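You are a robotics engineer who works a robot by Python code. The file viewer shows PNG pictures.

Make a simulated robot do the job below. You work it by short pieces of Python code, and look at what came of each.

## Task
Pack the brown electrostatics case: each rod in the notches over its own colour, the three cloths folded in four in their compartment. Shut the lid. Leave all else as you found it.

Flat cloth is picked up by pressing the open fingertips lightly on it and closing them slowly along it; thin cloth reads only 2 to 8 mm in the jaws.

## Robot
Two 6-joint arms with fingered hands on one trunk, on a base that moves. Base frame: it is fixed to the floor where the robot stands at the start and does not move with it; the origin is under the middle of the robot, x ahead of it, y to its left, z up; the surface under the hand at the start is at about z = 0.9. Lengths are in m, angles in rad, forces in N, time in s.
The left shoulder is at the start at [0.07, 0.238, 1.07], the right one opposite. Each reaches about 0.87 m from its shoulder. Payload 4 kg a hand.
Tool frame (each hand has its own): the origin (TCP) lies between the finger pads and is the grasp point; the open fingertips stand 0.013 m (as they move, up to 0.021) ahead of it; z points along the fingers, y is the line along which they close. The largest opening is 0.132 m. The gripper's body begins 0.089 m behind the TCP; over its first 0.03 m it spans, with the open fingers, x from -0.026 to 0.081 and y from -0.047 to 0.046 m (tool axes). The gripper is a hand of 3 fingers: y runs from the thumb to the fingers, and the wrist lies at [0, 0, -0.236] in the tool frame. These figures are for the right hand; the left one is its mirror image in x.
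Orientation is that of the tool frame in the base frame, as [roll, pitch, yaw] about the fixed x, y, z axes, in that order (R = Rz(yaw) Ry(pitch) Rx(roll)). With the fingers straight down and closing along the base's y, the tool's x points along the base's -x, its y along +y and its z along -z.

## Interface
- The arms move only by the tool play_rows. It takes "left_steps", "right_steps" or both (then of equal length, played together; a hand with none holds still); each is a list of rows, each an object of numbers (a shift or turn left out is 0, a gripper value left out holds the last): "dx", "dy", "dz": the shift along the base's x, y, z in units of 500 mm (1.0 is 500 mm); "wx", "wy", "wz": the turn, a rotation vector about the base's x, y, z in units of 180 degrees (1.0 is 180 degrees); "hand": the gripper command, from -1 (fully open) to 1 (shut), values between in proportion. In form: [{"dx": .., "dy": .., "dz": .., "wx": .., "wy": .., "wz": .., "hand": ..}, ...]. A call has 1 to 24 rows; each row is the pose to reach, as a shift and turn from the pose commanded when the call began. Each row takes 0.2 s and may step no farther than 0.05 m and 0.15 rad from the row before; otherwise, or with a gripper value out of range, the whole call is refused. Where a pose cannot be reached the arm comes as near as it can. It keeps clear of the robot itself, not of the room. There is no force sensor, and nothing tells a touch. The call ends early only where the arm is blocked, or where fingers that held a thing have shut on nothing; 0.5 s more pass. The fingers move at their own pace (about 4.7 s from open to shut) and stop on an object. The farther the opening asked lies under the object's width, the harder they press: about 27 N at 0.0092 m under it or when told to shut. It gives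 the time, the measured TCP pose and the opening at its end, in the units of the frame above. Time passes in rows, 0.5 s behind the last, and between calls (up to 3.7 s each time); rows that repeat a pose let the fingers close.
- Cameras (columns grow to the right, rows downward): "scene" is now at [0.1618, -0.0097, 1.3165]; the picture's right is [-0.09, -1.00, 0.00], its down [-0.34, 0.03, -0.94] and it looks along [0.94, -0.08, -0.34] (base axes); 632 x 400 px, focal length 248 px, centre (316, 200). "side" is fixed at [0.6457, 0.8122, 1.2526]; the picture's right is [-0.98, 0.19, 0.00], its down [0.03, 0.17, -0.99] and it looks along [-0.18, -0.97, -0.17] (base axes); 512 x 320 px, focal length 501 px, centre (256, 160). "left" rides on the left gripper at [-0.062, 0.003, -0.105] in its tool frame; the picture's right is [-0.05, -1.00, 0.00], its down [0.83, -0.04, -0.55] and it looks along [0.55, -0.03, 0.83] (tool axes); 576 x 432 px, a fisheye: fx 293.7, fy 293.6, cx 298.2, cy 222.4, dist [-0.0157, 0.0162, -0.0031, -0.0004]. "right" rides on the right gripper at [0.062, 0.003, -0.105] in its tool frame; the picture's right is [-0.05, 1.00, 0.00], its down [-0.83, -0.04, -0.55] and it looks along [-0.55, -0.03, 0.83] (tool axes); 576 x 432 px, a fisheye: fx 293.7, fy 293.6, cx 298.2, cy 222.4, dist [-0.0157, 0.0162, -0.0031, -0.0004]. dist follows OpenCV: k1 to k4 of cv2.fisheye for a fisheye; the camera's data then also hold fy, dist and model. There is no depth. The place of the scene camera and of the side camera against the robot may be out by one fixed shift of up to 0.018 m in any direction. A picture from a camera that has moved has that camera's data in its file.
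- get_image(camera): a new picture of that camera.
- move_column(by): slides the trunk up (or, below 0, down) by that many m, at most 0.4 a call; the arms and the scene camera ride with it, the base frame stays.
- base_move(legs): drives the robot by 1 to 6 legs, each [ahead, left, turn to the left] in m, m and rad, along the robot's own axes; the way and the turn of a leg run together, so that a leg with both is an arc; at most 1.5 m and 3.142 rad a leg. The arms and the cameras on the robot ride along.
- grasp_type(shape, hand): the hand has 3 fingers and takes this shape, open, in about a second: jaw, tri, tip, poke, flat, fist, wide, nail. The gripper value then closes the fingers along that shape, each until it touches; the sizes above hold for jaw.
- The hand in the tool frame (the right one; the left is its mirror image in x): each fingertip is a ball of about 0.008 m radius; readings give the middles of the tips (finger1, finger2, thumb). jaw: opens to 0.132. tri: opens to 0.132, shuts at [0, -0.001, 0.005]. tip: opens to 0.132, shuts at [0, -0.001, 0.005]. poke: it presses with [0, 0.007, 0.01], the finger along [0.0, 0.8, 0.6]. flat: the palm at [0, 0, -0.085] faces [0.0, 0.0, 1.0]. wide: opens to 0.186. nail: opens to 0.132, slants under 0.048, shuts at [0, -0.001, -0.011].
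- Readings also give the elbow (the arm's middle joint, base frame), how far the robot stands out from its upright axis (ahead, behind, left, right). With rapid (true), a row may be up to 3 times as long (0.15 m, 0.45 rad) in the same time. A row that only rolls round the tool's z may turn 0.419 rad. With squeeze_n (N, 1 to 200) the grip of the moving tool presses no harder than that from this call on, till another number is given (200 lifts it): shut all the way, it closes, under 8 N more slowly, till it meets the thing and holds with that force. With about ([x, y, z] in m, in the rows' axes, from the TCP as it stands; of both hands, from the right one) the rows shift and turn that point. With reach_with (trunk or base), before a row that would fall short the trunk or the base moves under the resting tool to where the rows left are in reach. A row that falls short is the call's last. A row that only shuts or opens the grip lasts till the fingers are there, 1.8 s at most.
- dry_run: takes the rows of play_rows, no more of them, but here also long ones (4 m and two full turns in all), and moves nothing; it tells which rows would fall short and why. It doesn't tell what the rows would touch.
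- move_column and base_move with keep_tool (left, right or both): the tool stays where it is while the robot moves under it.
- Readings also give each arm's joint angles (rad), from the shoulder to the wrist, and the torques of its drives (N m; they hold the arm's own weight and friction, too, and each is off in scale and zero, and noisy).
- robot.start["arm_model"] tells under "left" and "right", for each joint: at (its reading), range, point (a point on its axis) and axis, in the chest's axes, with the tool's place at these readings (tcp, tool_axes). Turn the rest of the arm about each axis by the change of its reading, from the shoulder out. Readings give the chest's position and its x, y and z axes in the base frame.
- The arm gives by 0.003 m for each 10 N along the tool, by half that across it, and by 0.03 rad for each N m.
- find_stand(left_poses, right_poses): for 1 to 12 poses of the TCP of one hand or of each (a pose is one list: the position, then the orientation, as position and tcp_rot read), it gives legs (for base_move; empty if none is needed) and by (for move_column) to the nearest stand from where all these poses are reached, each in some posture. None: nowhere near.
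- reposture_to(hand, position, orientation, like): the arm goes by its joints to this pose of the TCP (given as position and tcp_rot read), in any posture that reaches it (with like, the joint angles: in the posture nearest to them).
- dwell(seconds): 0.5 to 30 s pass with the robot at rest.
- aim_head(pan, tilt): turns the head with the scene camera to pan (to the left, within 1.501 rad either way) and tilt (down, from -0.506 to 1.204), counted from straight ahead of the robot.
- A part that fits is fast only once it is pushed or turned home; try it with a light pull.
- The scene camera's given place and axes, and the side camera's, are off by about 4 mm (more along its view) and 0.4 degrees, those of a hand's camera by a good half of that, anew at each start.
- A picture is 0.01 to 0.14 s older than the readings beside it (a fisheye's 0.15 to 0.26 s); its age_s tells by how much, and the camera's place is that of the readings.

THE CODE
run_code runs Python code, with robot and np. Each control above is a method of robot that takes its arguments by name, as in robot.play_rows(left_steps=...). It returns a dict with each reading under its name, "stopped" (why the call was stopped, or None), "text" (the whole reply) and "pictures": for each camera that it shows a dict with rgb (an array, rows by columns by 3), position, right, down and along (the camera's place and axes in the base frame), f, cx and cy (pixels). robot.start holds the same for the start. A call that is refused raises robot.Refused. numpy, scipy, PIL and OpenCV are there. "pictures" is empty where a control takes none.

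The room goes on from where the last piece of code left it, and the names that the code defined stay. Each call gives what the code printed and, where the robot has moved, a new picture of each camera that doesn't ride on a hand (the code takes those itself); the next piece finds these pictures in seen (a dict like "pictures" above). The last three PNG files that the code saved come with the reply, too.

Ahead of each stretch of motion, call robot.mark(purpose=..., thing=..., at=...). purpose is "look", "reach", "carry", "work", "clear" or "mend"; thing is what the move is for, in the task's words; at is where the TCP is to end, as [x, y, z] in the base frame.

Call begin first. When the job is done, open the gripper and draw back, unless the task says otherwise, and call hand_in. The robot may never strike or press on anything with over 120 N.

Request:
begin()

```text
The code runs in /workdir/runs/start0.
time_s: 0.0
left_position: [0.3134, 0.3262, 1.0598]
left_tcp_rot: [-3.142, -0.002, 3.142]
left_finger_gap: 0.1319
left_shape: jaw
left_fingertips: [[-0.0116, 0.0737, 0.0053], [0.0114, 0.0747, 0.0055], [0.0007, -0.0747, 0.0041]]
left_joint angles: [0.335, 2.56, 0.0, 2.192, -0.557, 1.379, -1.239]
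left_joint torques: [1.96, 5.75, 0.63, -5.19, -0.08, 0.03, -0.02]
left_elbow: [0.01, 0.414, 1.332]
right_position: [0.2733, -0.3551, 1.1416]
right_tcp_rot: [3.142, 0.002, -3.142]
right_finger_gap: 0.1319
right_shape: jaw
right_fingertips: [[0.0115, 0.0742, 0.0049], [-0.0119, 0.0737, 0.0044], [0.0003, -0.0741, 0.0037]]
right_joint angles: [0.506, 2.543, 0.0, 2.026, -0.518, 1.686, 1.822]
right_joint torques: [0.36, 4.92, 0.32, -6.21, 0.02, -0.05, 0.0]
right_elbow: [-0.032, -0.418, 1.316]
trunk travel left (down, up): [-0.515, 0.425]
robot x, y, heading: [0.0022, -0.0005, -0.002]
stands out: [0.4, 0.24, 0.49, 0.49]
chest position: [0.0008, -0.0002, 1.0691]
chest axes: [[1.0, 0.0, -0.0008], [0.0, 1.0, 0.0], [0.0008, 0.0, 1.0]]
head pan, tilt: [-0.087, 0.347]
at 0 s; pictures: scene, side
```

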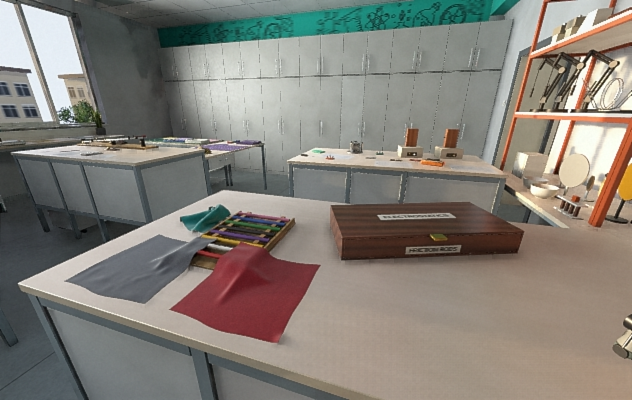

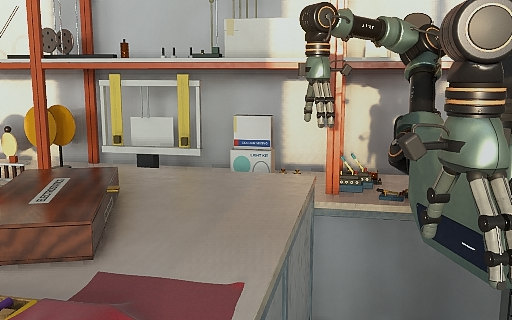

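```python
import numpy as np, cv2, os
from PIL import Image
print(os.getcwd())
print({k:v for k,v in robot.start.items() if k not in('pictures','text')})
def save(p,name,scale=1):
    im=Image.fromarray(p['rgb'])
    if scale!=1: im=im.resize((int(im.width*scale),int(im.height*scale)),Image.LANCZOS)
    im.save(name)
P={}
for c in ['scene','left','right']:
    r=robot.get_image(camera=c)
    P[c]=r['pictures'][c]
    print(c,{k:v for k,v in P[c].items() if k!='rgb'})
    save(P[c],c+'.png',2.5 if c=='scene' else 2)
```

```text
/workdir/runs/start0
{'stopped': None, 'time_s': 0.0, 'left_position': [0.3134, 0.3262, 1.0598], 'left_tcp_rot': [-3.142, -0.002, 3.142], 'left_finger_gap': 0.1319, 'left_shape': 'jaw', 'left_fingertips': [[-0.0116, 0.0737, 0.0053], [0.0114, 0.0747, 0.0055], [0.0007, -0.0747, 0.0041]], 'left_joint angles': [0.335, 2.56, 0.0, 2.192, -0.557, 1.379, -1.239], 'left_joint torques': [1.96, 5.75, 0.63, -5.19, -0.08, 0.03, -0.02], 'left_elbow': [0.01, 0.414, 1.332], 'right_position': [0.2733, -0.3551, 1.1416], 'right_tcp_rot': [3.142, 0.002, -3.142], 'right_finger_gap': 0.1319, 'right_shape': 'jaw', 'right_fingertips': [[0.0115, 0.0742, 0.0049], [-0.0119, 0.0737, 0.0044], [0.0003, -0.0741, 0.0037]], 'right_joint angles': [0.506, 2.543, 0.0, 2.026, -0.518, 1.686, 1.822], 'right_joint torques': [0.36, 4.92, 0.32, -6.21, 0.02, -0.05, 0.0], 'right_elbow': [-0.032, -0.418, 1.316], 'trunk travel left (down, up)': [-0.515, 0.425], 'robot x, y, heading': [0.0022, -0.0005, -0.002], 'stands out': [0.4, 0.24, 0.49, 0.49], 'chest position': [0.0008, -0.0002, 1.0691], 'chest axes': [[1.0, 0.0, -0.0008], [0.0, 1.0, 0.0], [0.0008, 0.0, 1.0]], 'head pan, tilt': [-0.087, 0.347], 'arm_model': {'left': {'at': [0.3351, 2.55953, 0.0, 2.19196, -0.55676, 1.37829, -1.23936], 'range':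 [[-1.15192, 2.96706], [-0.40143, 2.56563], [0.0, 0.0], [0.03491, 2.51327], [-2.86234, 2.86234], [-2.00713, 2.00713], [-3.00197, 3.00197]], 'point': [[0.0692, 0.1679, 0.0005], [0.0692, 0.2377, 0.0005], [0.0427, 0.2906, 0.0763], [0.0092, 0.4139, 0.2631], [0.1126, 0.395, 0.2688], [0.3117, 0.3264, 0.2279], [0.3117, 0.3264, 0.1729]], 'axis': [[0.0, -1.0, 0.0], [0.9441, 0.0, 0.3296], [0.0, 0.0, 0.0], [0.1812, 0.8354, -0.519], [-0.928, 0.3199, 0.1909], [0.3258, 0.9454, -0.0004], [-0.0004, 0.0005, 1.0]], 'slides': [False, False, False, False, False, False, False], 'tcp': [0.3118, 0.3263, -0.0085], 'tool_axes': [[-1.0, 0.0004, -0.0004], [0.0004, 1.0, -0.0005], [0.0004, -0.0005, -1.0]]}, 'right': {'at': [0.50597, 2.54329, 0.0, 2.02615, -0.51906, 1.68616, 1.8223], 'range': [[-1.15192, 2.96706], [-0.40143, 2.56563], [0.0, 0.0], [0.03491, 2.51327], [-2.86234, 2.86234], [-2.00713, 2.00713], [-3.00197, 3.00197]], 'point': [[0.0692, -0.1678, 0.0005], [0.0692, -0.2376, 0.0005], [0.0306, -0.2918, 0.07], [-0.0332, -0.4181, 0.2466], [0.0646, -0.4083, 0.2843], [0.2709, -0.3551, 0.3096], [0.2711, -0.3551, 0.2546]], 'axis': [[0.0, -1.0, 0.0], [-0.8744, 0.0, -0.4852], [0.0, 0.0, 0.0], [-0.2733, 0.8263, 0.4924], [0.9616, 0.2477, 0.118], [-0.2494, 0.9684, -0.0002], [0.0029, 0.0005, -1.0]], 'slides': [False, False, False, False, False, False, False], 'tcp': [0.2716, -0.355, 0.0733], 'tool_axes': [[-1.0, -0.0006, -0.0029], [-0.0006, 1.0, 0.0005], [0.0029, 0.0005, -1.0]]}}}
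scene {'position': array([ 0.1618, -0.0097,  1.3165]), 'right': array([-0.0874, -0.9962,  0.    ]), 'down': array([-0.3406,  0.0298, -0.9397]), 'along': array([ 0.9362, -0.0821, -0.3419]), 'f': 248.2, 'cx': 316.0, 'cy': 200.0, 'age_s': 0.047}
left {'position': array([0.3767, 0.3311, 1.1647]), 'right': array([ 0.0503, -0.9988,  0.0011]), 'down': array([-0.8297, -0.0412,  0.5567]), 'along': array([-0.556 , -0.0289, -0.8307]), 'f': 293.7, 'cx': 298.2, 'cy': 222.4, 'fy': 293.6, 'dist': array([-0.0157,  0.0162, -0.0031, -0.0004]), 'model': 'fisheye', 'age_s': 0.169}
right {'position': array([ 0.2111, -0.3525,  1.2461]), 'right': array([5.250e-02, 9.986e-01, 3.000e-04]), 'down': array([ 0.8302, -0.0437,  0.5558]), 'along': array([ 0.5551, -0.0289, -0.8313]), 'f': 293.7, 'cx': 298.2, 'cy': 222.4, 'fy': 293.6, 'dist': array([-0.0157,  0.0162, -0.0031, -0.0004]), 'model': 'fisheye', 'age_s': 0.201}
at 0 s; pictures: scene.png, left.png, right.png
```

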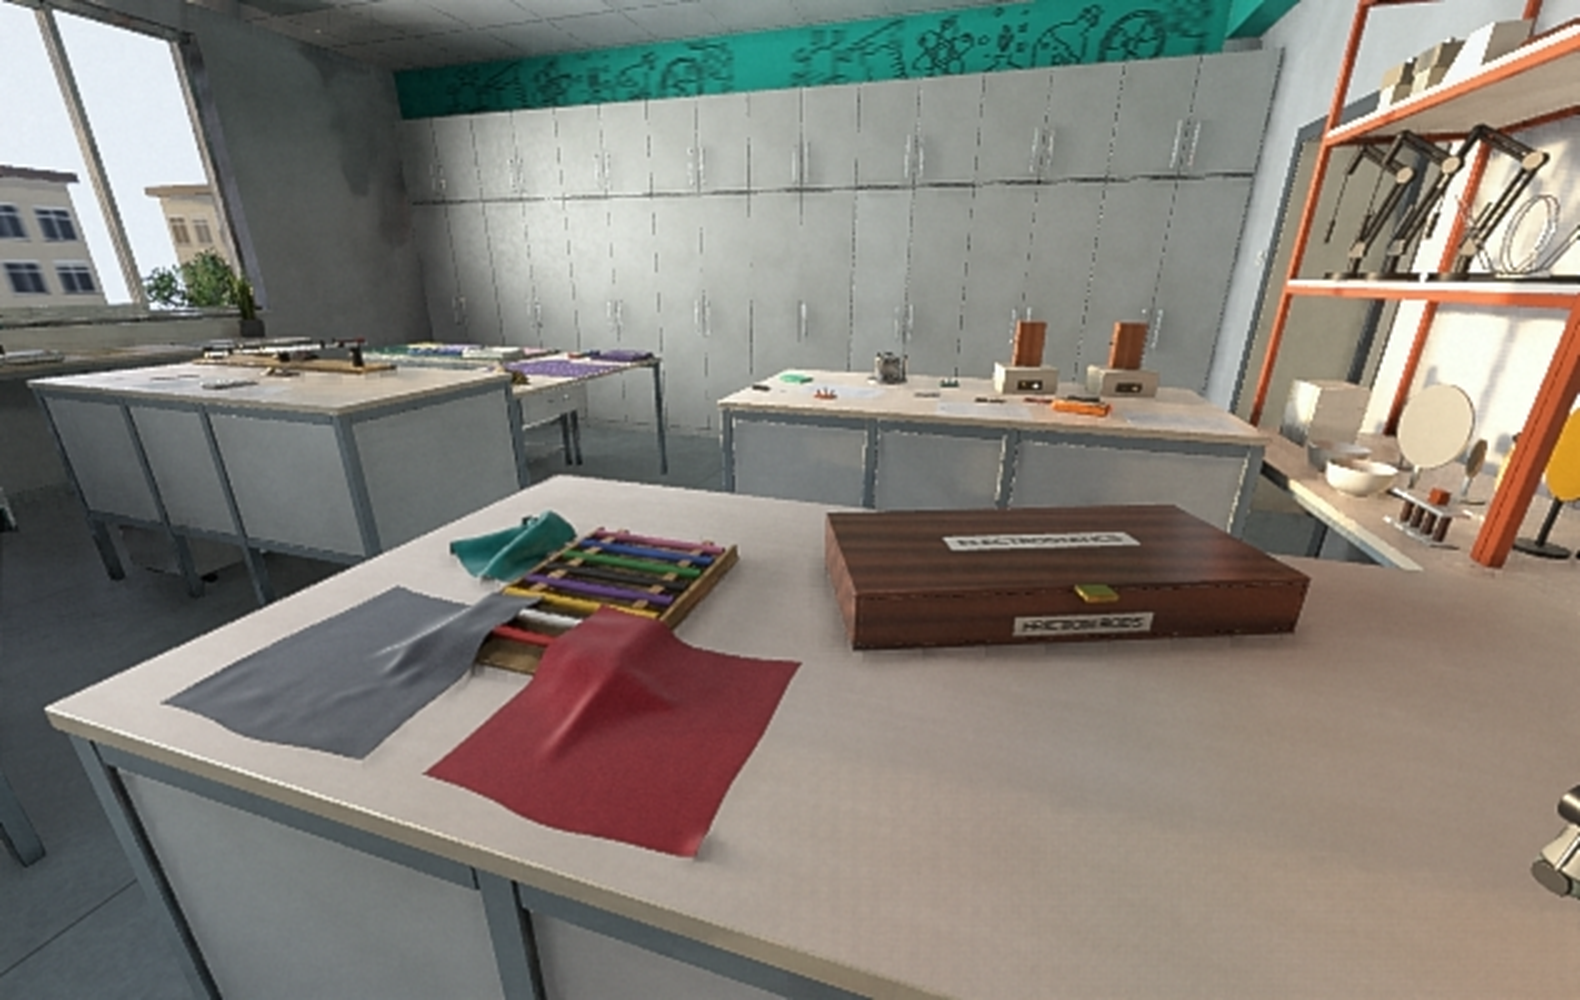

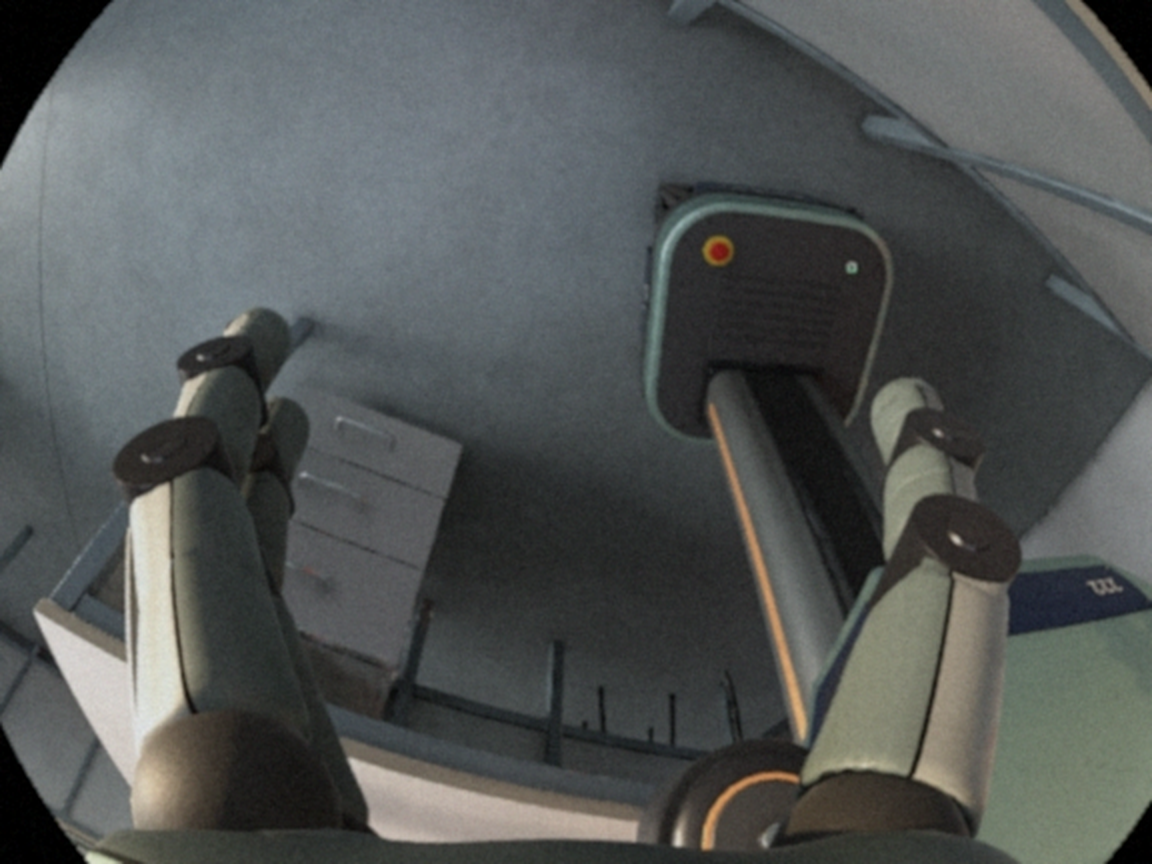

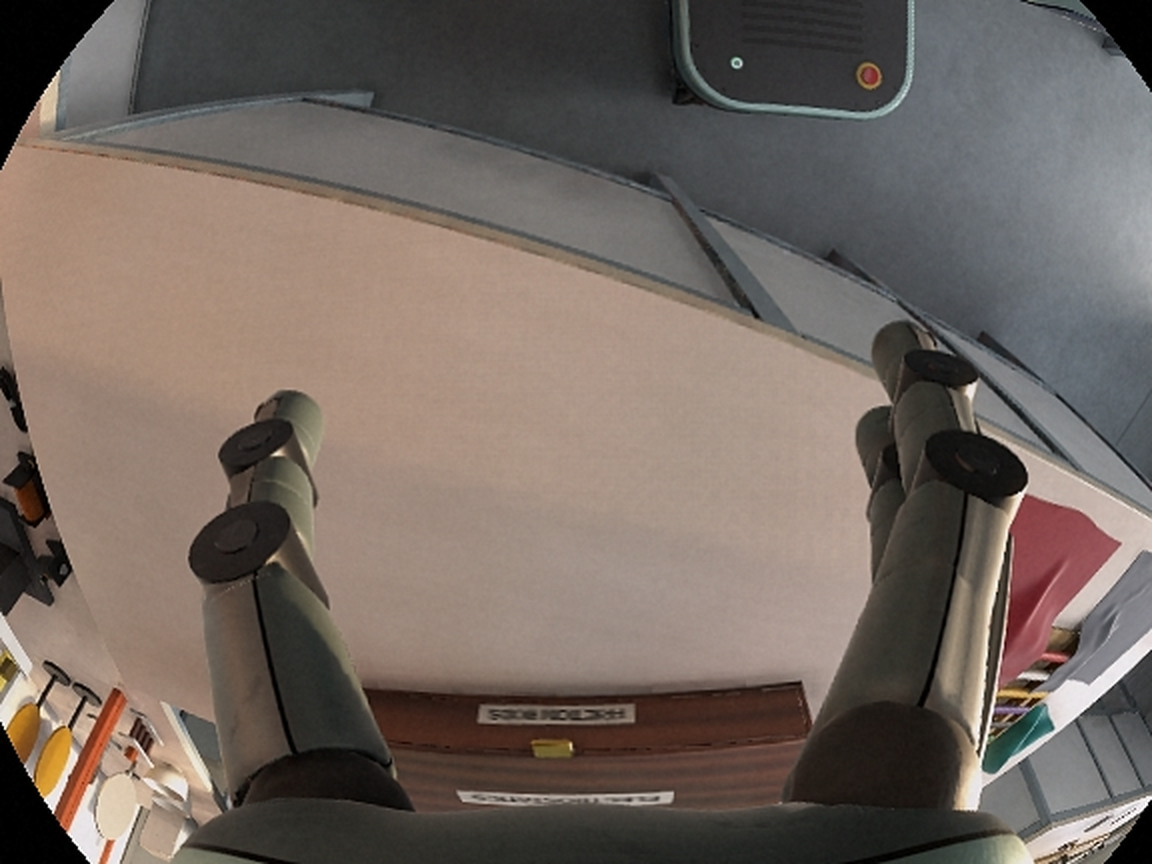

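```python
def ray(p,u,v):
    f=p['f']; fy=p.get('fy',f)
    x=(u-p['cx'])/f; y=(v-p['cy'])/fy
    if p.get('model')=='fisheye':
        td=np.hypot(x,y); k=p['dist']; t=td
        for _ in range(20):
            t2=t*t
            g=t*(1+k[0]*t2+k[1]*t2**2+k[2]*t2**3+k[3]*t2**4)-td
            dg=1+3*k[0]*t2+5*k[1]*t2**2+7*k[2]*t2**3+9*k[3]*t2**4
            t-=g/dg
        s=np.sin(t)/td if td>1e-9 else 1
        d=np.array([x*s,y*s,np.cos(t)])
    else: d=np.array([x,y,1.])
    w=d[0]*np.array(p['right'])+d[1]*np.array(p['down'])+d[2]*np.array(p['along'])
    return w/np.linalg.norm(w)
def onz(p,u,v,z):
    d=ray(p,u,v); o=np.array(p['position']); return o+d*(z-o[2])/d[2]
def proj(p,X):
    d=np.array(X)-np.array(p['position'])
    x,y,z=d@np.array(p['right']),d@np.array(p['down']),d@np.array(p['along'])
    f=p['f']; fy=p.get('fy',f)
    if p.get('model')=='fisheye':
        r=np.hypot(x,y); t=np.arctan2(r,z); k=p['dist'];t2=t*t
        td=t*(1+k[0]*t2+k[1]*t2**2+k[2]*t2**3+k[3]*t2**4)
        s=td/r if r>1e-12 else 0
        return np.array([p['cx']+f*x*s,p['cy']+fy*y*s])
    return np.array([p['cx']+f*x/z,p['cy']+fy*y/z])
def tri(*obs):
    A=np.zeros((3,3));b=np.zeros(3)
    for p,u,v in obs:
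        d=ray(p,u,v);o=np.array(p['position']);M=np.eye(3)-np.outer(d,d);A+=M;b+=M@o
    X=np.linalg.solve(A,b)
    return X,[np.round(proj(p,X)-[u,v],1) for p,u,v in obs]
def crop(p,box,name,scale=4,grid=20):
    from PIL import ImageDraw
    im=Image.fromarray(p['rgb']).crop(box); im=im.resize((int(im.width*scale),int(im.height*scale)),Image.BICUBIC)
    d=ImageDraw.Draw(im)
    if grid:
        for u in range((box[0]//grid+1)*grid,box[2],grid):
            x=(u+.5-box[0])*scale; d.line([(x,0),(x,8)],fill='yellow'); d.text((x+2,8),str(u),fill='yellow')
        for v in range((box[1]//grid+1)*grid,box[3],grid):
            y=(v+.5-box[1])*scale; d.line([(0,y),(8,y)],fill='yellow'); d.text((9,y-5),str(v),fill='yellow')
    im.save(name)
np.set_printoptions(precision=4,suppress=True)
S=P['scene']; R_=P['right']; SD=robot.start['pictures']['side']
for n,(u,v) in dict(tc=(48,710),te=(930,985),tfar=(557,476),tfr=(1420,570),caseBL=(854,650),caseBR=(1295,632),red1=(425,773),red2=(698,856),red3=(801,662),g1=(163,702),g2=(361,758),g3=(397,587),teal=(500,570),tray1=(478,665),tray2=(736,560)).items():
    print(n,onz(S,u/2.5-.3,v/2.5-.3,0.9))
print('caseBL',tri((S,854/2.5,650/2.5),(R_,803/2,683/2)))
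print('red',tri((S,425/2.5,773/2.5),(R_,1121/2,542/2)))
print('red2',tri((S,698/2.5,856/2.5),(SD,244,283)))
print('red3',tri((S,801/2.5,662/2.5),(SD,98,272)))
print('latch',tri((S,1096/2.5,593/2.5),(R_,552/2,748/2),(SD,113,189)))
crop(S,(50,190,340,360),'a.png',5)
crop(S,(310,180,540,280),'b.png',6)
crop(SD,(0,140,330,320),'c.png',4)
```

```text
tc [0.7472 0.6986 0.9   ]
te [ 0.4139 -0.1191  0.9   ]
tfar [1.5063 0.3898 0.9   ]
tfr [ 0.9165 -1.0249  0.9   ]
caseBL [ 0.7818 -0.1391  0.9   ]
caseBR [ 0.7728 -0.6917  0.9   ]
red1 [0.6247 0.2765 0.9   ]
red2 [0.5188 0.03   0.9   ]
red3 [ 0.7632 -0.0742  0.9   ]
g1 [0.7506 0.5928 0.9   ]
g2 [0.6489 0.3434 0.9   ]
g3 [0.9942 0.4788 0.9   ]
teal [1.0373 0.352  0.9   ]
tray1 [0.7895 0.292  0.9   ]
tray2 [ 1.0412 -0.0014  0.9   ]
caseBL (array([ 0.794 , -0.1426,  0.8905]), [array([-0.,  0.]), array([0. , 0.1])])
red (array([0.6366, 0.2845, 0.8849]), [array([-0.2,  1.2]), array([0.1, 1.1])])
red2 (array([0.5172, 0.0285, 0.9037]), [array([ 0.4, -1.1]), array([0.8, 0.7])])
red3 (array([ 0.7656, -0.0757,  0.8995]), [array([ 0.1, -0.7]), array([0.6, 0.9])])
latch (array([ 0.7681, -0.4241,  0.9696]), [array([ 1.6, -0.3]), array([1.4, 1.2]), array([-0. ,  1.6])])
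at 0 s; pictures: a.png, b.png, c.png
```

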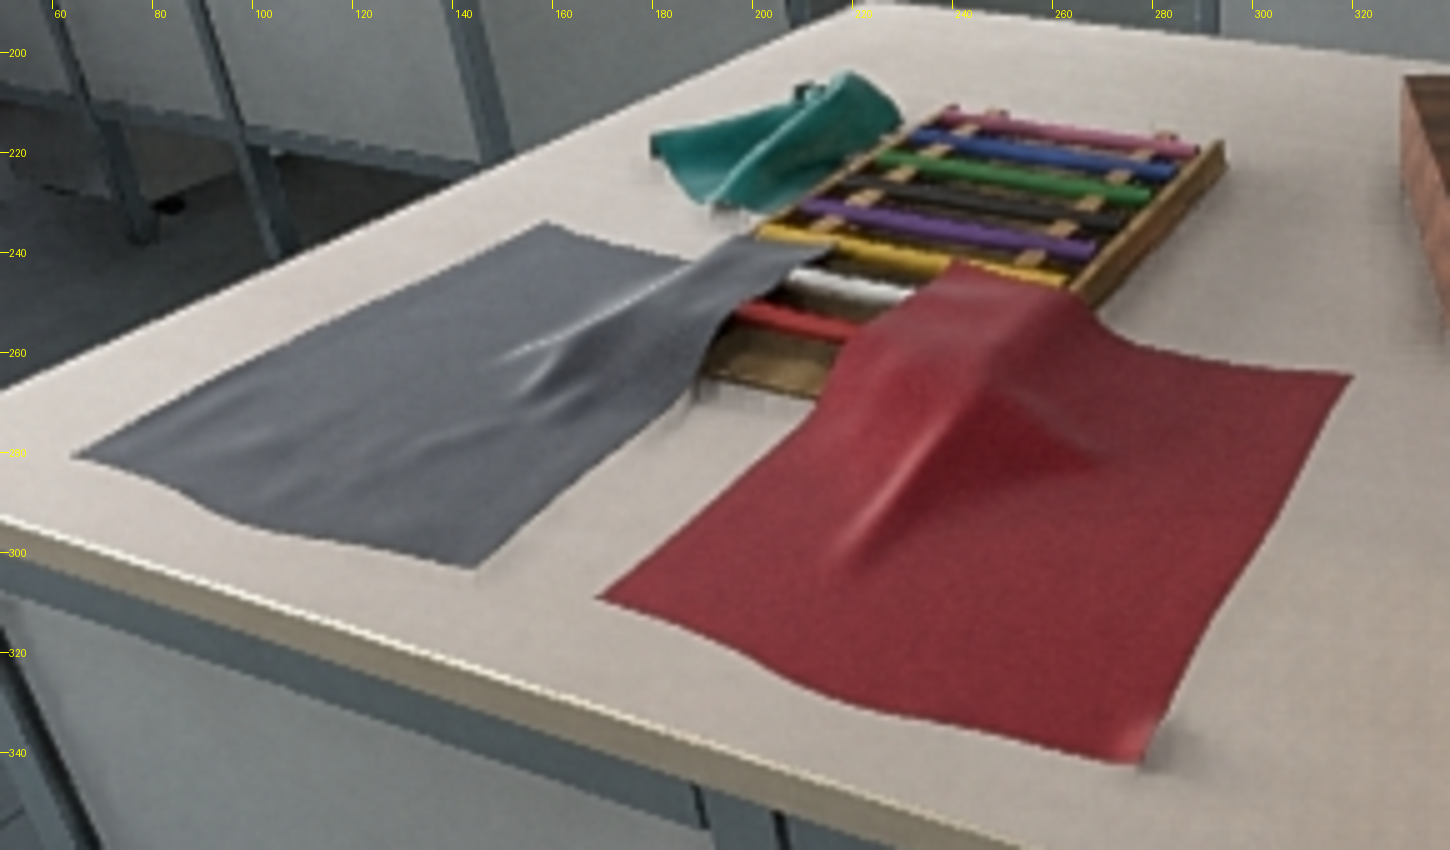

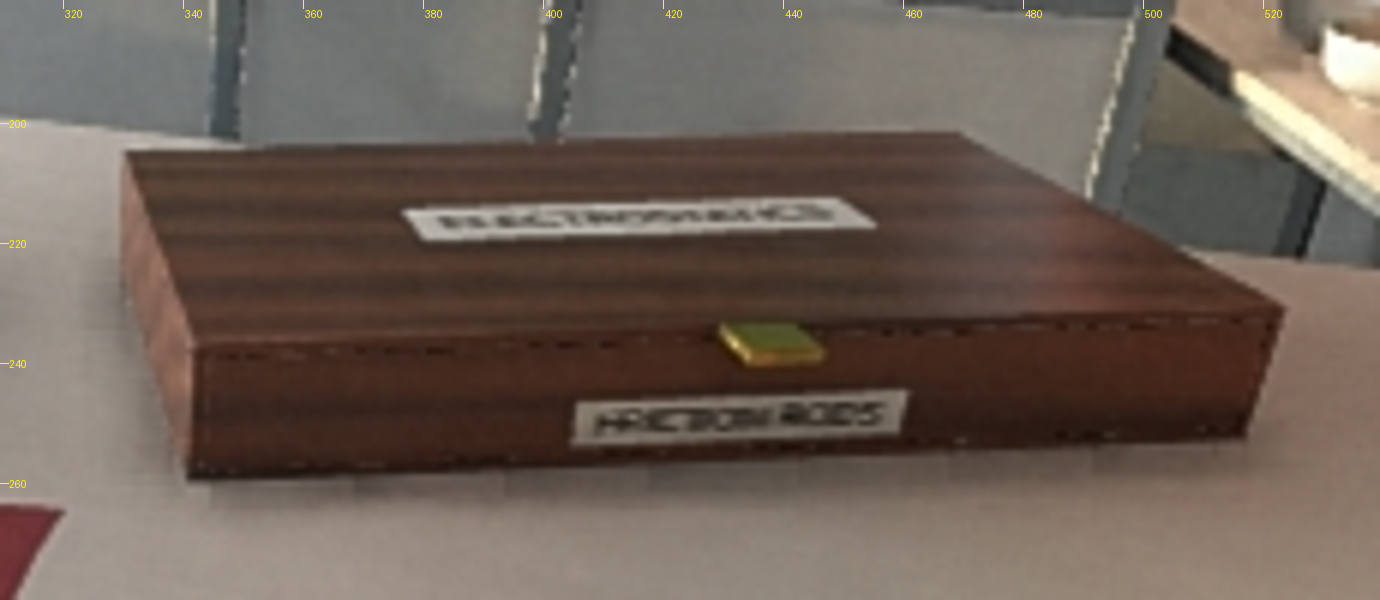

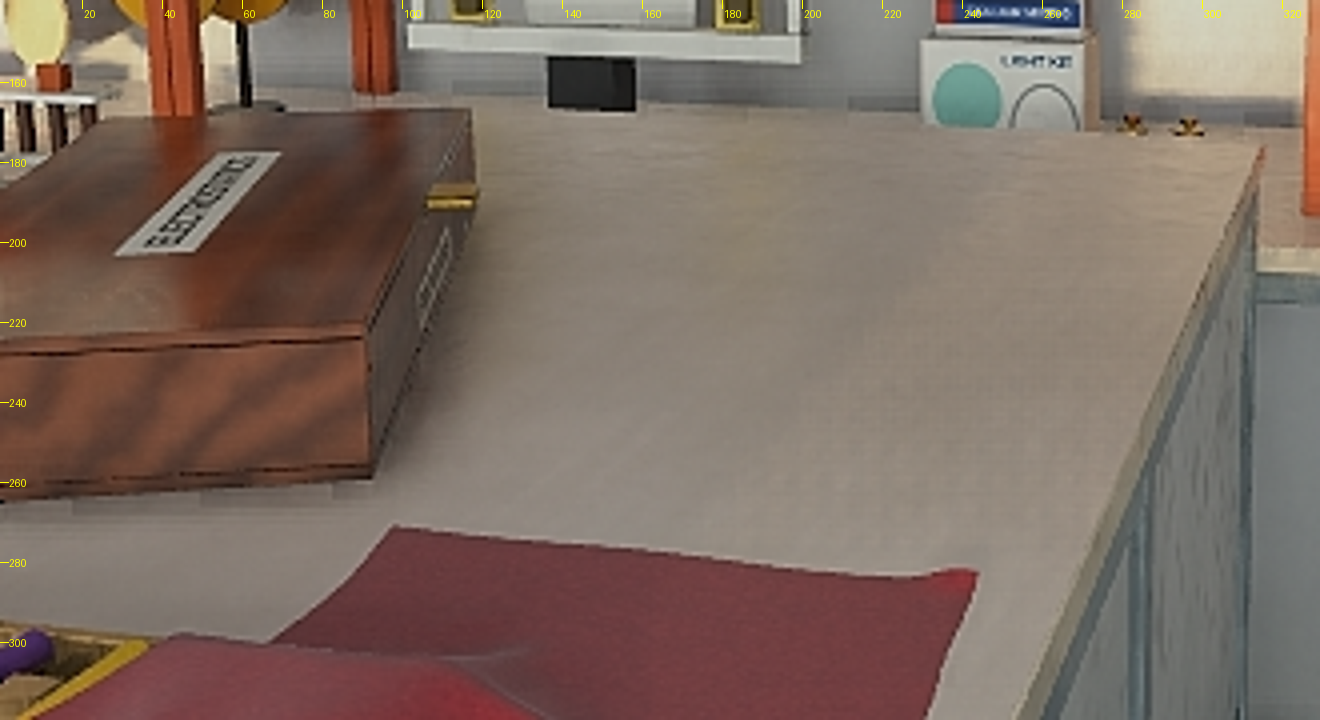

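```python
def cb(x,y): return (310+x/6-.5,180+y/6-.5)
def cc(x,y): return (x/4-.5,140+y/4-.5)
print('top FL',tri((S,*cb(193,343)),(SD,*cc(365,323))))
print('bot FL',tri((S,*cb(189,480)),(SD,*cc(371,477))))
print('top FR',tri((S,*cb(1284,308)),(SD,*cc(471,109))))
print('top BR',tri((S,*cb(958,132)),(SD,*cc(107,118))))
for z in (0.975,0.98):
  print([onz(S,*cb(*q),z) for q in [(193,343),(1284,308),(958,132),(125,152)]])
  print([onz(S,*cb(*q),z) for q in [(720,325),(793,323),(825,349),(748,352)]])
print('table corner', onz(SD,*cc(1264,146),0.9), onz(R_,20/2,143/2,0.9))
for q in [(20,143),(300,187),(600,266),(870,372),(1100,480)]: print('edge',onz(R_,q[0]/2,q[1]/2,0.9))
L_=P['left']
print('estop',tri((L_,718/2,251/2),(R_,869/2,75/2)))
print('led',tri((L_,852/2,267/2),(R_,737/2,63/2)))
for q in [(790,118),(672,30),(913,30)]: print(onz(R_,q[0]/2,q[1]/2,0.25))
for q in [(790,200),(645,350),(892,280),(700,437)]: print(onz(L_,q[0]/2,q[1]/2,0.25))
for q in [(372,105),(660,178),(835,253)]: print('legs',onz(R_,q[0]/2,q[1]/2,0.0))
```

```text
top FL (array([ 0.7821, -0.1377,  0.9783]), [array([ 0.1, -0.6]), array([0.4, 0.8])])
bot FL (array([ 0.7834, -0.1388,  0.9019]), [array([ 0.1, -0.7]), array([0.5, 0.8])])
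top FR (array([ 0.7779, -0.6927,  0.9763]), [array([ 0.1, -1.2]), array([0.5, 1.1])])
top BR (array([ 1.0311, -0.6972,  0.9774]), [array([ 0.1, -1. ]), array([0.5, 1.3])])
[array([ 0.7847, -0.1381,  0.975 ]), array([ 0.773 , -0.6882,  0.975 ]), array([ 1.0266, -0.6942,  0.975 ]), array([ 1.0383, -0.1415,  0.975 ])]
[array([ 0.7803, -0.3979,  0.975 ]), array([ 0.7791, -0.4346,  0.975 ]), array([ 0.7527, -0.435 ,  0.975 ]), array([ 0.7531, -0.3971,  0.975 ])]
[array([ 0.7756, -0.1362,  0.98  ]), array([ 0.764 , -0.6783,  0.98  ]), array([ 1.0139, -0.6842,  0.98  ]), array([ 1.0255, -0.1396,  0.98  ])]
[array([ 0.7712, -0.3923,  0.98  ]), array([ 0.7701, -0.4284,  0.98  ]), array([ 0.7441, -0.4288,  0.98  ]), array([ 0.7445, -0.3914,  0.98  ])]
table corner [ 0.1273 -0.8248  0.9   ] [ 0.1309 -0.8054  0.9   ]
edge [ 0.1309 -0.8054  0.9   ]
edge [ 0.239  -0.5392  0.9   ]
edge [ 0.3123 -0.3555  0.9   ]
edge [ 0.3905 -0.1678  0.9   ]
edge [0.5124 0.146  0.9   ]
estop (array([0.1456, 0.1202, 0.2374]), [array([ 0. , -0.1]), array([ 0. , -0.1])])
led (array([ 0.1474, -0.12  ,  0.2423]), [array([0., 0.]), array([-0.,  0.])])
[ 0.2387 -0.0306  0.25  ]
[ 0.0937 -0.2263  0.25  ]
[0.0495 0.2003 0.25  ]
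[0.2477 0.0155 0.25  ]
[-0.0365  0.2261  0.25  ]
[ 0.1373 -0.2004  0.25  ]
[-0.2082  0.1057  0.25  ]
legs [ 0.1617 -0.821   0.    ]
legs [ 0.3833 -0.2288  0.    ]
legs [0.5478 0.1733 0.    ]
at 0 s; pictures: none, as the robot has not moved
```

```python
from scipy.spatial.transform import Rotation as Rot
from scipy.optimize import least_squares
AM=robot.start['arm_model']
def rodr(a,t):
    K=np.array([[0,-a[2],a[1]],[a[2],0,-a[0]],[-a[1],a[0],0]]);return np.eye(3)+np.sin(t)*K+(1-np.cos(t))*K@K
MD={}
for h in AM:
    m=AM[h]; ax=np.array(m['axis'],float); n=np.linalg.norm(ax,axis=1); ax[n>0]/=n[n>0][:,None]
    MD[h]=dict(at=np.array(m['at']),rng=np.array(m['range']),pt=np.array(m['point']),ax=ax,tcp=np.array(m['tcp']),R=Rot.from_matrix(np.array(m['tool_axes']).T).as_matrix())
JI=[0,1,3,4,5,6]
def fk(h,q,full=False):
    m=MD[h];R=np.eye(3);t=np.zeros(3);pts=[];axs=[]
    for i in JI:
        pts.append(R@m['pt'][i]+t);axs.append(R@m['ax'][i])
        Ri=rodr(m['ax'][i],q[i]-m['at'][i]);ti=m['pt'][i]-Ri@m['pt'][i]
        t=R@ti+t;R=R@Ri
    if full: return R@m['tcp']+t,R@m['R'],np.array(pts),np.array(axs)
    return R@m['tcp']+t,R@m['R']
def Rz(a): return Rot.from_euler('z',a).as_matrix()
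def ik(h,p,R,stand,q0,it=60):
    # stand=(x,y,heading,chest z)
    Rc=Rz(stand[2]);pc=Rc.T@(np.array(p)-[stand[0],stand[1],stand[3]]);Rt=Rc.T@R
    q=np.array(q0,float);rng=MD[h]['rng']
    for _ in range(it):
        x,Rx,pts,axs=fk(h,q,True)
        e=np.r_[pc-x,0.25*Rot.from_matrix(Rt@Rx.T).as_rotvec()]
        if np.linalg.norm(e)<2e-4: break
        J=np.r_[np.cross(axs,x-pts).T,0.25*axs.T]
        dq=J.T@np.linalg.solve(J@J.T+1e-4*np.eye(6),e)
        s=np.abs(dq).max()
        if s>0.3: dq*=0.3/s
        q[JI]+=dq;q=np.clip(q,rng[:,0],rng[:,1])
    return q,np.linalg.norm(e)
for h in MD:
    q=np.array([0,0,0,0.0,0,0,0]);x,R,pts,axs=fk(h,q,True);print(h,x,'\n',R,'\n',pts,'\n',axs)
TN=np.array([0.926,-0.377,0]);TN/=np.linalg.norm(TN);TT=np.array([-TN[1],TN[0],0]);TE=0.425
TH=np.arctan2(TN[1],TN[0]);print(TH)
def dt(p): return np.array([np.dot(p[:2],TN[:2])-TE,np.dot(p[:2],TT[:2])])
def fromdt(d,t,z=0.9): return TN*(d+TE)+TT*t+[0,0,z]
def ca(x,y): return (50+x/5-.5,190+y/5-.5)
for n,q,z in [('pinkL',(945,113),.93),('pinkR',(1195,152),.93),('blueL',(912,135),.93),('blueR',(1175,172),.93),('greenL',(878,157),.93),('greenR',(1150,195),.93),('purL',(800,205),.93),('purR',(1097,249),.93),('yelL',(758,230),.93),('yelR',(1070,280),.93),('red',(790,322),.93),
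  ('r1',(597,597),.9),('r2',(1140,765),.9),('r3',(1353,376),.9),('r4',(955,262),.94),('g1',(72,457),.9),('g2',(475,568),.9),('g3',(547,222),.9),('g4',(835,246),.94),('t1',(652,150),.9),('t2',(700,205),.9),('t3',(770,210),.9),('trayFL',(697,378),.9),('trayBR',(1227,163),.9)]:
    X=onz(S,*ca(*q),z);print(n,X,dt(X))
```

```text
left [ 0.0697  0.2376 -0.8718] 
 [[-0.0001  1.      0.0006]
 [ 1.      0.0001  0.    ]
 [ 0.      0.0006 -1.    ]] 
 [[ 0.0692  0.1679  0.0005]
 [ 0.0692  0.2377  0.0005]
 [ 0.0994  0.2377 -0.32  ]
 [ 0.0695  0.2377 -0.4209]
 [ 0.0696  0.2377 -0.6354]
 [ 0.0696  0.2377 -0.6904]] 
 [[ 0.     -1.      0.    ]
 [ 1.      0.      0.0008]
 [ 0.     -1.     -0.0001]
 [-0.0007 -0.0001  1.    ]
 [ 0.0001 -1.     -0.0001]
 [-0.0006 -0.      1.    ]]
right [ 0.0697 -0.2376 -0.8718] 
 [[ 0.      1.      0.0006]
 [ 1.     -0.      0.    ]
 [ 0.      0.0006 -1.    ]] 
 [[ 0.0692 -0.1678  0.0005]
 [ 0.0692 -0.2376  0.0005]
 [ 0.0993 -0.2376 -0.32  ]
 [ 0.0694 -0.2376 -0.421 ]
 [ 0.0695 -0.2376 -0.6355]
 [ 0.0695 -0.2376 -0.6905]] 
 [[ 0.     -1.      0.    ]
 [-1.      0.     -0.0006]
 [-0.0001 -1.      0.0001]
 [ 0.0006 -0.     -1.    ]
 [-0.0001 -1.      0.    ]
 [ 0.0006  0.     -1.    ]]
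-0.38663557227610895
pinkL [1.1057 0.22   0.93  ] [0.5162 0.6207]
pinkR [1.0127 0.0187 0.93  ] [0.5059 0.3992]
blueL [1.0633 0.2364 0.93  ] [0.4707 0.6198]
blueR [0.9792 0.0325 0.93  ] [0.4697 0.3993]
greenL [1.0243 0.2522 0.93  ] [0.4286 0.6198]
greenR [0.9437 0.0486 0.93  ] [0.4307 0.4008]
purL [0.9492 0.2852 0.93  ] [0.3466 0.6221]
purR [0.8698 0.0783 0.93  ] [0.3511 0.4005]
yelL [0.9148 0.3014 0.93  ] [0.3086 0.6241]
yelR [0.8325 0.0911 0.93  ] [0.3117 0.3983]
red [0.7992 0.245  0.93  ] [0.2228 0.5283]
r1 [0.6249 0.2782 0.9   ] [0.0488 0.4933]
r2 [0.5182 0.0326 0.9   ] [0.0426 0.2256]
r3 [ 0.7622 -0.0741  0.9   ] [0.3089 0.2187]
r4 [0.8428 0.1603 0.94  ] [0.2951 0.4662]
g1 [0.7491 0.594  0.9   ] [0.0448 0.8326]
g2 [0.6482 0.3422 0.9   ] [0.0463 0.5613]
g3 [0.9988 0.4797 0.9   ] [0.3192 0.8209]
g4 [0.8695 0.2384 0.94  ] [0.2904 0.5487]
t1 [1.1209 0.4577 0.9   ] [0.4406 0.8466]
t2 [1.0168 0.3812 0.9   ] [0.373  0.7365]
t3 [1.0041 0.3274 0.9   ] [0.3815 0.6818]
trayFL [0.793  0.2988 0.9   ] [0.1967 0.5758]
trayBR [ 1.0556 -0.0046  0.9   ] [0.5544 0.3938]
at 0 s; pictures: none, as the robot has not moved
```

```python
def toolR(yaw,pitch,up='thumb'):
    # z: heading yaw, pitch down; closing in the vertical plane
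    z=np.array([np.cos(pitch)*np.cos(yaw),np.cos(pitch)*np.sin(yaw),-np.sin(pitch)])
    u=np.array([np.sin(pitch)*np.cos(yaw),np.sin(pitch)*np.sin(yaw),np.cos(pitch)])
    y=-u if up=='thumb' else u
    return np.c_[np.cross(y,z),y,z]
def Ry(a): return Rot.from_euler('y',a).as_matrix()
def Rx(a): return Rot.from_euler('x',a).as_matrix()
def base_ext(b): # how far the base reaches toward the table at heading TH+b
    return 0.16*abs(np.cos(b))+0.14*abs(np.sin(b))+0.085
def stand(t,b,z,gap=0.025):
    p=fromdt(-(base_ext(b)+gap),t);return (p[0],p[1],TH+b,z)
HG=np.array([1.034,-0.418,0.972])
rs=np.random.RandomState(0)
def iks(h,p,R,st,n=12):
    out=[];rng=MD[h]['rng']
    for k in range(n):
        q0=MD[h]['at'] if k==0 else rs.uniform(rng[:,0],rng[:,1])
        q,e=ik(h,p,R,st,q0)
        if e<1e-3 and not any(np.abs(q-o).max()<0.05 for o in out): out.append(q)
    return out
for b in (0,0.4,0.8):
  for th,ph in ((0,12),(45,25),(92,40),(92,30),(105,40)):
    a=np.radians(th);p=HG+0.262*np.array([-np.cos(a),0,np.sin(a)])
    R=Ry(np.radians(ph))@toolR(-0.3,0)
    w=p-0.236*R[:,2]
    t_sh=-0.02; t=t_sh+0.238*np.cos(b)-0.07*np.sin(b)
    st=stand(t,b,1.25)
    sh=np.array([st[0],st[1],st[3]])+Rz(st[2])@[0.07,-0.238,0]
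    print(b,th,ph,'w',dt(w),round(w[2],3),'sh',dt(sh),'dist',round(np.linalg.norm(w-sh),3),[np.round(q,2) for q in iks('right',p,R,st)][:2])
for q in [(305,322),(390,700),(430,605)]: print(onz(L_,q[0]/2,q[1]/2,0.0))
for q in [(35,607),(340,740),(640,830)]: print(onz(L_,q[0]/2,q[1]/2,0.75))
```

```text
0 0 12 w [ 0.2171 -0.1146] 1.019 sh [-0.2  -0.02] dist 0.486 [array([ 0.25,  0.28,  0.  ,  1.6 , -2.7 ,  0.48, -0.21])]
0 45 25 w [ 0.3032 -0.0796] 1.253 sh [-0.2  -0.02] dist 0.507 []
0 92 40 w [0.5125 0.0057] 1.379 sh [-0.2  -0.02] dist 0.724 []
0 92 30 w [ 0.4916 -0.0028] 1.347 sh [-0.2  -0.02] dist 0.699 []
0 105 40 w [0.5668 0.0278] 1.37 sh [-0.2  -0.02] dist 0.778 []
0.4 0 12 w [ 0.2171 -0.1146] 1.019 sh [-0.1547 -0.02  ] dist 0.448 [array([-0.19,  0.94,  0.  ,  1.77, -0.36, -0.49, -1.85]), array([-1.1 ,  2.2 ,  0.  ,  1.77, -0.49, -1.11, -0.36])]
0.4 45 25 w [ 0.3032 -0.0796] 1.253 sh [-0.1547 -0.02  ] dist 0.462 [array([-0.51,  2.27,  0.  ,  1.71, -2.8 ,  0.45,  1.97]), array([-0.51,  2.27,  0.  ,  1.71,  0.34, -0.45, -1.17])]
0.4 92 40 w [0.5125 0.0057] 1.379 sh [-0.1547 -0.02  ] dist 0.68 []
0.4 92 30 w [ 0.4916 -0.0028] 1.347 sh [-0.1547 -0.02  ] dist 0.654 []
0.4 105 40 w [0.5668 0.0278] 1.37 sh [-0.1547 -0.02  ] dist 0.733 []
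0.8 0 12 w [ 0.2171 -0.1146] 1.019 sh [-0.1024 -0.02  ] dist 0.406 []
0.8 45 25 w [ 0.3032 -0.0796] 1.253 sh [-0.1024 -0.02  ] dist 0.41 []
0.8 92 40 w [0.5125 0.0057] 1.379 sh [-0.1024 -0.02  ] dist 0.629 [array([-0.93,  2.37,  0.  ,  0.53, -0.63,  0.64,  0.02]), array([ 1.49,  0.77,  0.  ,  0.53,  0.01, -1.14,  2.95])]
0.8 92 30 w [ 0.4916 -0.0028] 1.347 sh [-0.1024 -0.02  ] dist 0.602 [array([-0.74,  2.28,  0.  ,  0.87, -1.2 ,  0.37,  0.51]), array([-0.74,  2.28,  0.  ,  0.87,  1.94, -0.37, -2.63])]
0.8 105 40 w [0.5668 0.0278] 1.37 sh [-0.1024 -0.02  ] dist 0.682 []
[-0.0966  0.9766  0.    ]
[-1.6666  1.0504  0.    ]
[-1.0312  0.78    0.    ]
[-0.3146  1.3391  0.75  ]
[-0.5178  0.7163  0.75  ]
[-0.8664  0.1766  0.75  ]
at 0 s; pictures: none, as the robot has not moved
```

```python
def ik_all(h,p,R,st):
    # analytic for the spherical wrist; returns list of q
    sg=1 if h=='left' else -1
    Rc=Rz(st[2]);pc=Rc.T@(np.array(p)-[st[0],st[1],st[3]]);Rt=Rc.T@R
    w=pc-0.2364*Rt[:,2]-np.array([0.0692,sg*0.2376,0.0005])
    L1=np.hypot(.03,.3205);a1=np.arctan2(.03,.3205);L2=np.hypot(.03,.3155);a2=np.arctan2(.03,.3155)
    D=np.linalg.norm(w);c=(D*D-L1*L1-L2*L2)/(2*L1*L2)
    if abs(c)>1: return []
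    q4=np.arccos(c)+a1+a2
    B=.03+L2*np.sin(q4-a2);A=.3205+L2*np.cos(q4-a2)
    s=sg*w[1]/A
    if abs(s)>1: return []
    out=[];rng=MD[h]['rng']
    for q2 in (np.arcsin(s),np.pi-np.arcsin(s)):
        q1=np.arctan2(w[2],w[0])-np.arctan2(-A*np.cos(q2),B)
        q1=(q1+2.2)%(2*np.pi)-2.2
        q=np.array([q1,q2,0,q4,0,0,0.])
        x,R0,pts,axs=fk(h,q,True)
        F=np.c_[np.cross(axs[4],axs[3]),axs[4],axs[3]]
        M=F.T@Rt@R0.T@F
        e=Rot.from_matrix(M).as_euler('ZYZ')
        for a,b_,c_ in (e,(e[0]+np.pi,-e[1],e[2]+np.pi)):
            qq=q.copy();qq[4]=(a+np.pi)%(2*np.pi)-np.pi;qq[5]=b_;qq[6]=(c_+np.pi)%(2*np.pi)-np.pi
            if np.all(qq>=rng[:,0]-1e-6) and np.all(qq<=rng[:,1]+1e-6): out.append(qq)
    return out
import warnings;warnings.filterwarnings('ignore')
def RP(rpy): return Rot.from_euler('xyz',rpy).as_matrix()
print(ik_all('right',robot.start['right_position'],RP(robot.start['right_tcp_rot']),(0.0008,0,0,1.0691)))
print(ik_all('left',robot.start['left_position'],RP(robot.start['left_tcp_rot']),(0.0008,0,0,1.0691)))
def margin(h,q):
    rng=MD[h]['rng'];m=np.minimum(q-rng[:,0],rng[:,1]-q)[JI].min()
    return min(m,abs(q[1]-np.pi/2),abs(q[5]),q[3]-0.25)
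def track(h,path,st,q0=None):
    res=[]
    starts=ik_all(h,*path[0],st)
    if q0 is not None and starts: starts=[min(starts,key=lambda o:np.abs(o-q0).max())]
    for q in starts:
        Q=[q];ok=True
        for p,R in path[1:]:
            s=ik_all(h,p,R,st)
            if not s: ok=False;break
            q=min(s,key=lambda o:np.abs(o-Q[-1]).max())
            if np.abs(q-Q[-1]).max()>1.0: ok=False;break
            Q.append(q)
        if ok: res.append((min(margin(h,q) for q in Q),np.array(Q)))
    return sorted(res,key=lambda r:-r[0])
def lidpath(up,yaw,yend,thend=104,phend=42):
    out=[]
    for th in np.linspace(0,thend,12):
        a=np.radians(th);s=th/thend
        p=HG+0.255*np.array([-np.cos(a),0,np.sin(a)]);p[1]+=(yend-HG[1])*s
        out.append((p,Ry(np.radians(15+(phend-15)*s))@toolR(yaw,0,up)))
    return out
res=[]
for up in('thumb','fingers'):
 for yend in (-0.418,-0.22):
  path=lidpath(up,-0.2,yend)
  for b in (0.6,0.8,1.0,1.2):
   for ts in (-0.2,-0.1,0,0.1,0.2):
    for z in (1.1,1.2,1.3,1.4):
     st=stand(ts+0.238*np.cos(b)-0.07*np.sin(b),b,z)
     r=track('right',path,st)
     if r: res.append((round(r[0][0],2),up,yend,b,ts,z,np.round(r[0][1][0],2),np.round(r[0][1][-1],2)))
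res.sort(key=lambda r:-r[0])
for r in res[:30]: print(r)
```

```text
[array([ 0.5035,  2.5434,  0.    ,  2.0269, -0.5203,  1.6841,  1.8235]), array([ 0.5035,  2.5434,  0.    ,  2.0269,  2.6213, -1.6841, -1.3181])]
[array([ 0.3305,  2.562 ,  0.    ,  2.1908, -0.5562,  1.3767, -1.2401]), array([ 0.3305,  2.562 ,  0.    ,  2.1908,  2.5854, -1.3767,  1.9015])]
at 0 s; pictures: none, as the robot has not moved
```

```python
for b,ts,z in ((1.0,0.0,1.3),(1.0,-0.15,1.3),(0.8,-0.1,1.4)):
    st=stand(ts+0.238*np.cos(b)-0.07*np.sin(b),b,z)
    print(b,ts,z,st)
    for p,R in lidpath('thumb',-0.2,-0.22):
        w=p-0.2364*R[:,2];sh=np.array([st[0],st[1],st[3]])+Rz(st[2])@[0.07,-0.238,0]
        print(np.round(Rz(st[2]).T@(w-sh),2),round(np.linalg.norm(w-sh),2),[list(np.round(q[JI],2)) for q in ik_all('right',p,R,st)])
```

```text
1.0 0.0 1.3 (np.float64(0.12884870743249174), np.float64(0.02278536957351119), np.float64(0.613364427723891), 1.3)
[ 0.05 -0.33 -0.27] 0.43 []
[ 0.07 -0.32 -0.22] 0.39 []
[ 0.09 -0.31 -0.17] 0.36 []
[ 0.12 -0.31 -0.12] 0.35 []
[ 0.15 -0.31 -0.07] 0.35 []
[ 0.19 -0.31 -0.03] 0.37 []
[ 0.23 -0.32  0.  ] 0.39 []
[ 0.27 -0.33  0.03] 0.43 []
[ 0.32 -0.34  0.05] 0.47 []
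[ 0.37 -0.35  0.07] 0.51 [[np.float64(0.61), np.float64(1.15), np.float64(1.45), np.float64(-2.64), np.float64(1.37), np.float64(0.47)], [np.float64(0.61), np.float64(1.15), np.float64(1.45), np.float64(0.5), np.float64(-1.37), np.float64(-2.67)], [np.float64(-0.26), np.float64(1.99), np.float64(1.45), np.float64(-2.01), np.float64(0.8), np.float64(1.06)], [np.float64(-0.26), np.float64(1.99), np.float64(1.45), np.float64(1.13), np.float64(-0.8), np.float64(-2.09)]]
[ 0.42 -0.37  0.07] 0.56 [[np.float64(0.92), np.float64(0.9), np.float64(1.18), np.float64(0.25), np.float64(-1.39), np.float64(-2.91)], [np.float64(-0.58), np.float64(2.24), np.float64(1.18), np.float64(-1.58), np.float64(0.6), np.float64(0.92)], [np.float64(-0.58), np.float64(2.24), np.float64(1.18), np.float64(1.56), np.float64(-0.6), np.float64(-2.22)]]
[ 0.47 -0.38  0.07] 0.61 [[np.float64(-0.88), np.float64(2.39), np.float64(0.82), np.float64(-1.01), np.float64(0.57), np.float64(0.55)], [np.float64(-0.88), np.float64(2.39), np.float64(0.82), np.float64(2.13), np.float64(-0.57), np.float64(-2.59)]]
1.0 -0.15 1.3 (np.float64(0.07228753549769709), np.float64(-0.11614207130611703), np.float64(0.613364427723891), 1.3)
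[ 0.18 -0.25 -0.27] 0.41 []
[ 0.19 -0.24 -0.22] 0.38 []
[ 0.22 -0.23 -0.17] 0.36 []
[ 0.24 -0.23 -0.12] 0.35 []
[ 0.27 -0.23 -0.07] 0.36 []
[ 0.31 -0.23 -0.03] 0.39 []
[ 0.35 -0.24  0.  ] 0.43 [[np.float64(0.27), np.float64(1.19), np.float64(1.86), np.float64(-2.79), np.float64(1.4), np.float64(0.92)], [np.float64(0.27), np.float64(1.19), np.float64(1.86), np.float64(0.35), np.float64(-1.4), np.float64(-2.22)], [np.float64(-0.27), np.float64(1.95), np.float64(1.86), np.float64(-2.47), np.float64(1.02), np.float64(1.6)], [np.float64(-0.27), np.float64(1.95), np.float64(1.86), np.float64(0.67), np.float64(-1.02), np.float64(-1.54)]]
[ 0.4  -0.25  0.03] 0.47 [[np.float64(0.59), np.float64(0.9), np.float64(1.67), np.float64(0.19), np.float64(-1.49), np.float64(-2.56)], [np.float64(-0.45), np.float64(2.24), np.float64(1.67), np.float64(-2.22), np.float64(0.8), np.float64(1.65)], [np.float64(-0.45), np.float64(2.24), np.float64(1.67), np.float64(0.93), np.float64(-0.8), np.float64(-1.49)]]
[ 0.44 -0.26  0.05] 0.52 [[np.float64(0.83), np.float64(0.72), np.float64(1.43), np.float64(0.05), np.float64(-1.48), np.float64(-2.75)], [np.float64(-0.6), np.float64(2.42), np.float64(1.43), np.float64(-1.9), np.float64(0.65), np.float64(1.5)], [np.float64(-0.6), np.float64(2.42), np.float64(1.43), np.float64(1.24), np.float64(-0.65), np.float64(-1.64)]]
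[ 0.49 -0.27  0.07] 0.57 [[np.float64(1.05), np.float64(0.6), np.float64(1.13), np.float64(-0.08), np.float64(-1.39), np.float64(-2.85)], [np.float64(-0.79), np.float64(2.54), np.float64(1.13), np.float64(-1.47), np.float64(0.56), np.float64(1.17)], [np.float64(-0.79), np.float64(2.54), np.float64(1.13), np.float64(1.67), np.float64(-0.56), np.float64(-1.97)]]
[ 0.54 -0.29  0.07] 0.62 [[np.float64(1.32), np.float64(0.51), np.float64(0.68), np.float64(-0.22), np.float64(-1.2), np.float64(-2.89)]]
[ 0.59 -0.3   0.07] 0.67 []
0.8 -0.1 1.4 (np.float64(0.10136959175474108), np.float64(-0.024425644908346048), np.float64(0.4133644277238911), 1.4)
[ 0.21 -0.26 -0.37] 0.5 [[np.float64(-0.44), np.float64(0.82), np.float64(1.54), np.float64(2.17), np.float64(0.59), np.float64(1.96)], [np.float64(-0.44), np.float64(0.82), np.float64(1.54), np.float64(-0.97), np.float64(-0.59), np.float64(-1.18)]]
[ 0.22 -0.25 -0.32] 0.46 [[np.float64(-0.51), np.float64(0.97), np.float64(1.73), np.float64(2.46), np.float64(0.72), np.float64(1.8)], [np.float64(-0.51), np.float64(0.97), np.float64(1.73), np.float64(-0.68), np.float64(-0.72), np.float64(-1.34)]]
[ 0.24 -0.24 -0.27] 0.43 [[np.float64(-0.53), np.float64(1.14), np.float64(1.85), np.float64(2.7), np.float64(0.84), np.float64(1.73)], [np.float64(-0.53), np.float64(1.14), np.float64(1.85), np.float64(-0.44), np.float64(-0.84), np.float64(-1.42)], [np.float64(-1.15), np.float64(2.01), np.float64(1.85), np.float64(2.84), np.float64(1.17), np.float64(2.66)], [np.float64(-1.15), np.float64(2.01), np.float64(1.85), np.float64(-0.3), np.float64(-1.17), np.float64(-0.49)]]
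[ 0.26 -0.23 -0.22] 0.41 [[np.float64(-0.48), np.float64(1.26), np.float64(1.92), np.float64(-0.23), np.float64(-0.92), np.float64(-1.5)], [np.float64(-0.9), np.float64(1.88), np.float64(1.92), np.float64(-0.2), np.float64(-1.05), np.float64(-0.78)]]
[ 0.3  -0.22 -0.17] 0.41 [[np.float64(-0.3), np.float64(1.23), np.float64(1.93), np.float64(-0.02), np.float64(-0.97), np.float64(-1.76)], [np.float64(-0.77), np.float64(1.91), np.float64(1.93), np.float64(-0.02), np.float64(-0.98), np.float64(-0.93)]]
[ 0.33 -0.22 -0.13] 0.42 [[np.float64(-0.04), np.float64(1.06), np.float64(1.88), np.float64(0.13), np.float64(-1.06), np.float64(-2.12)], [np.float64(-0.73), np.float64(2.08), np.float64(1.88), np.float64(0.17), np.float64(-0.89), np.float64(-0.94)]]
[ 0.38 -0.22 -0.1 ] 0.45 [[np.float64(0.22), np.float64(0.88), np.float64(1.78), np.float64(0.16), np.float64(-1.17), np.float64(-2.42)], [np.float64(-0.75), np.float64(2.26), np.float64(1.78), np.float64(-2.78), np.float64(0.76), np.float64(2.2)], [np.float64(-0.75), np.float64(2.26), np.float64(1.78), np.float64(0.36), np.float64(-0.76), np.float64(-0.94)]]
[ 0.42 -0.22 -0.07] 0.48 [[np.float64(0.46), np.float64(0.72), np.float64(1.62), np.float64(0.12), np.float64(-1.24), np.float64(-2.63)], [np.float64(-0.8), np.float64(2.43), np.float64(1.62), np.float64(-2.56), np.float64(0.6), np.float64(2.15)], [np.float64(-0.8), np.float64(2.43), np.float64(1.62), np.float64(0.58), np.float64(-0.6), np.float64(-0.99)]]
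[ 0.47 -0.22 -0.05] 0.52 [[np.float64(0.67), np.float64(0.59), np.float64(1.41), np.float64(0.05), np.float64(-1.25), np.float64(-2.78)], [np.float64(-0.88), np.float64(2.56), np.float64(1.41), np.float64(-2.25), np.float64(0.45), np.float64(1.96)], [np.float64(-0.88), np.float64(2.56), np.float64(1.41), np.float64(0.89), np.float64(-0.45), np.float64(-1.18)]]
[ 0.52 -0.22 -0.03] 0.57 [[np.float64(0.88), np.float64(0.48), np.float64(1.14), np.float64(-0.04), np.float64(-1.19), np.float64(-2.87)]]
[ 0.57 -0.23 -0.03] 0.62 [[np.float64(1.14), np.float64(0.4), np.float64(0.72), np.float64(-0.15), np.float64(-1.04), np.float64(-2.91)]]
[ 0.62 -0.23 -0.03] 0.66 []
at 0 s; pictures: none, as the robot has not moved
```

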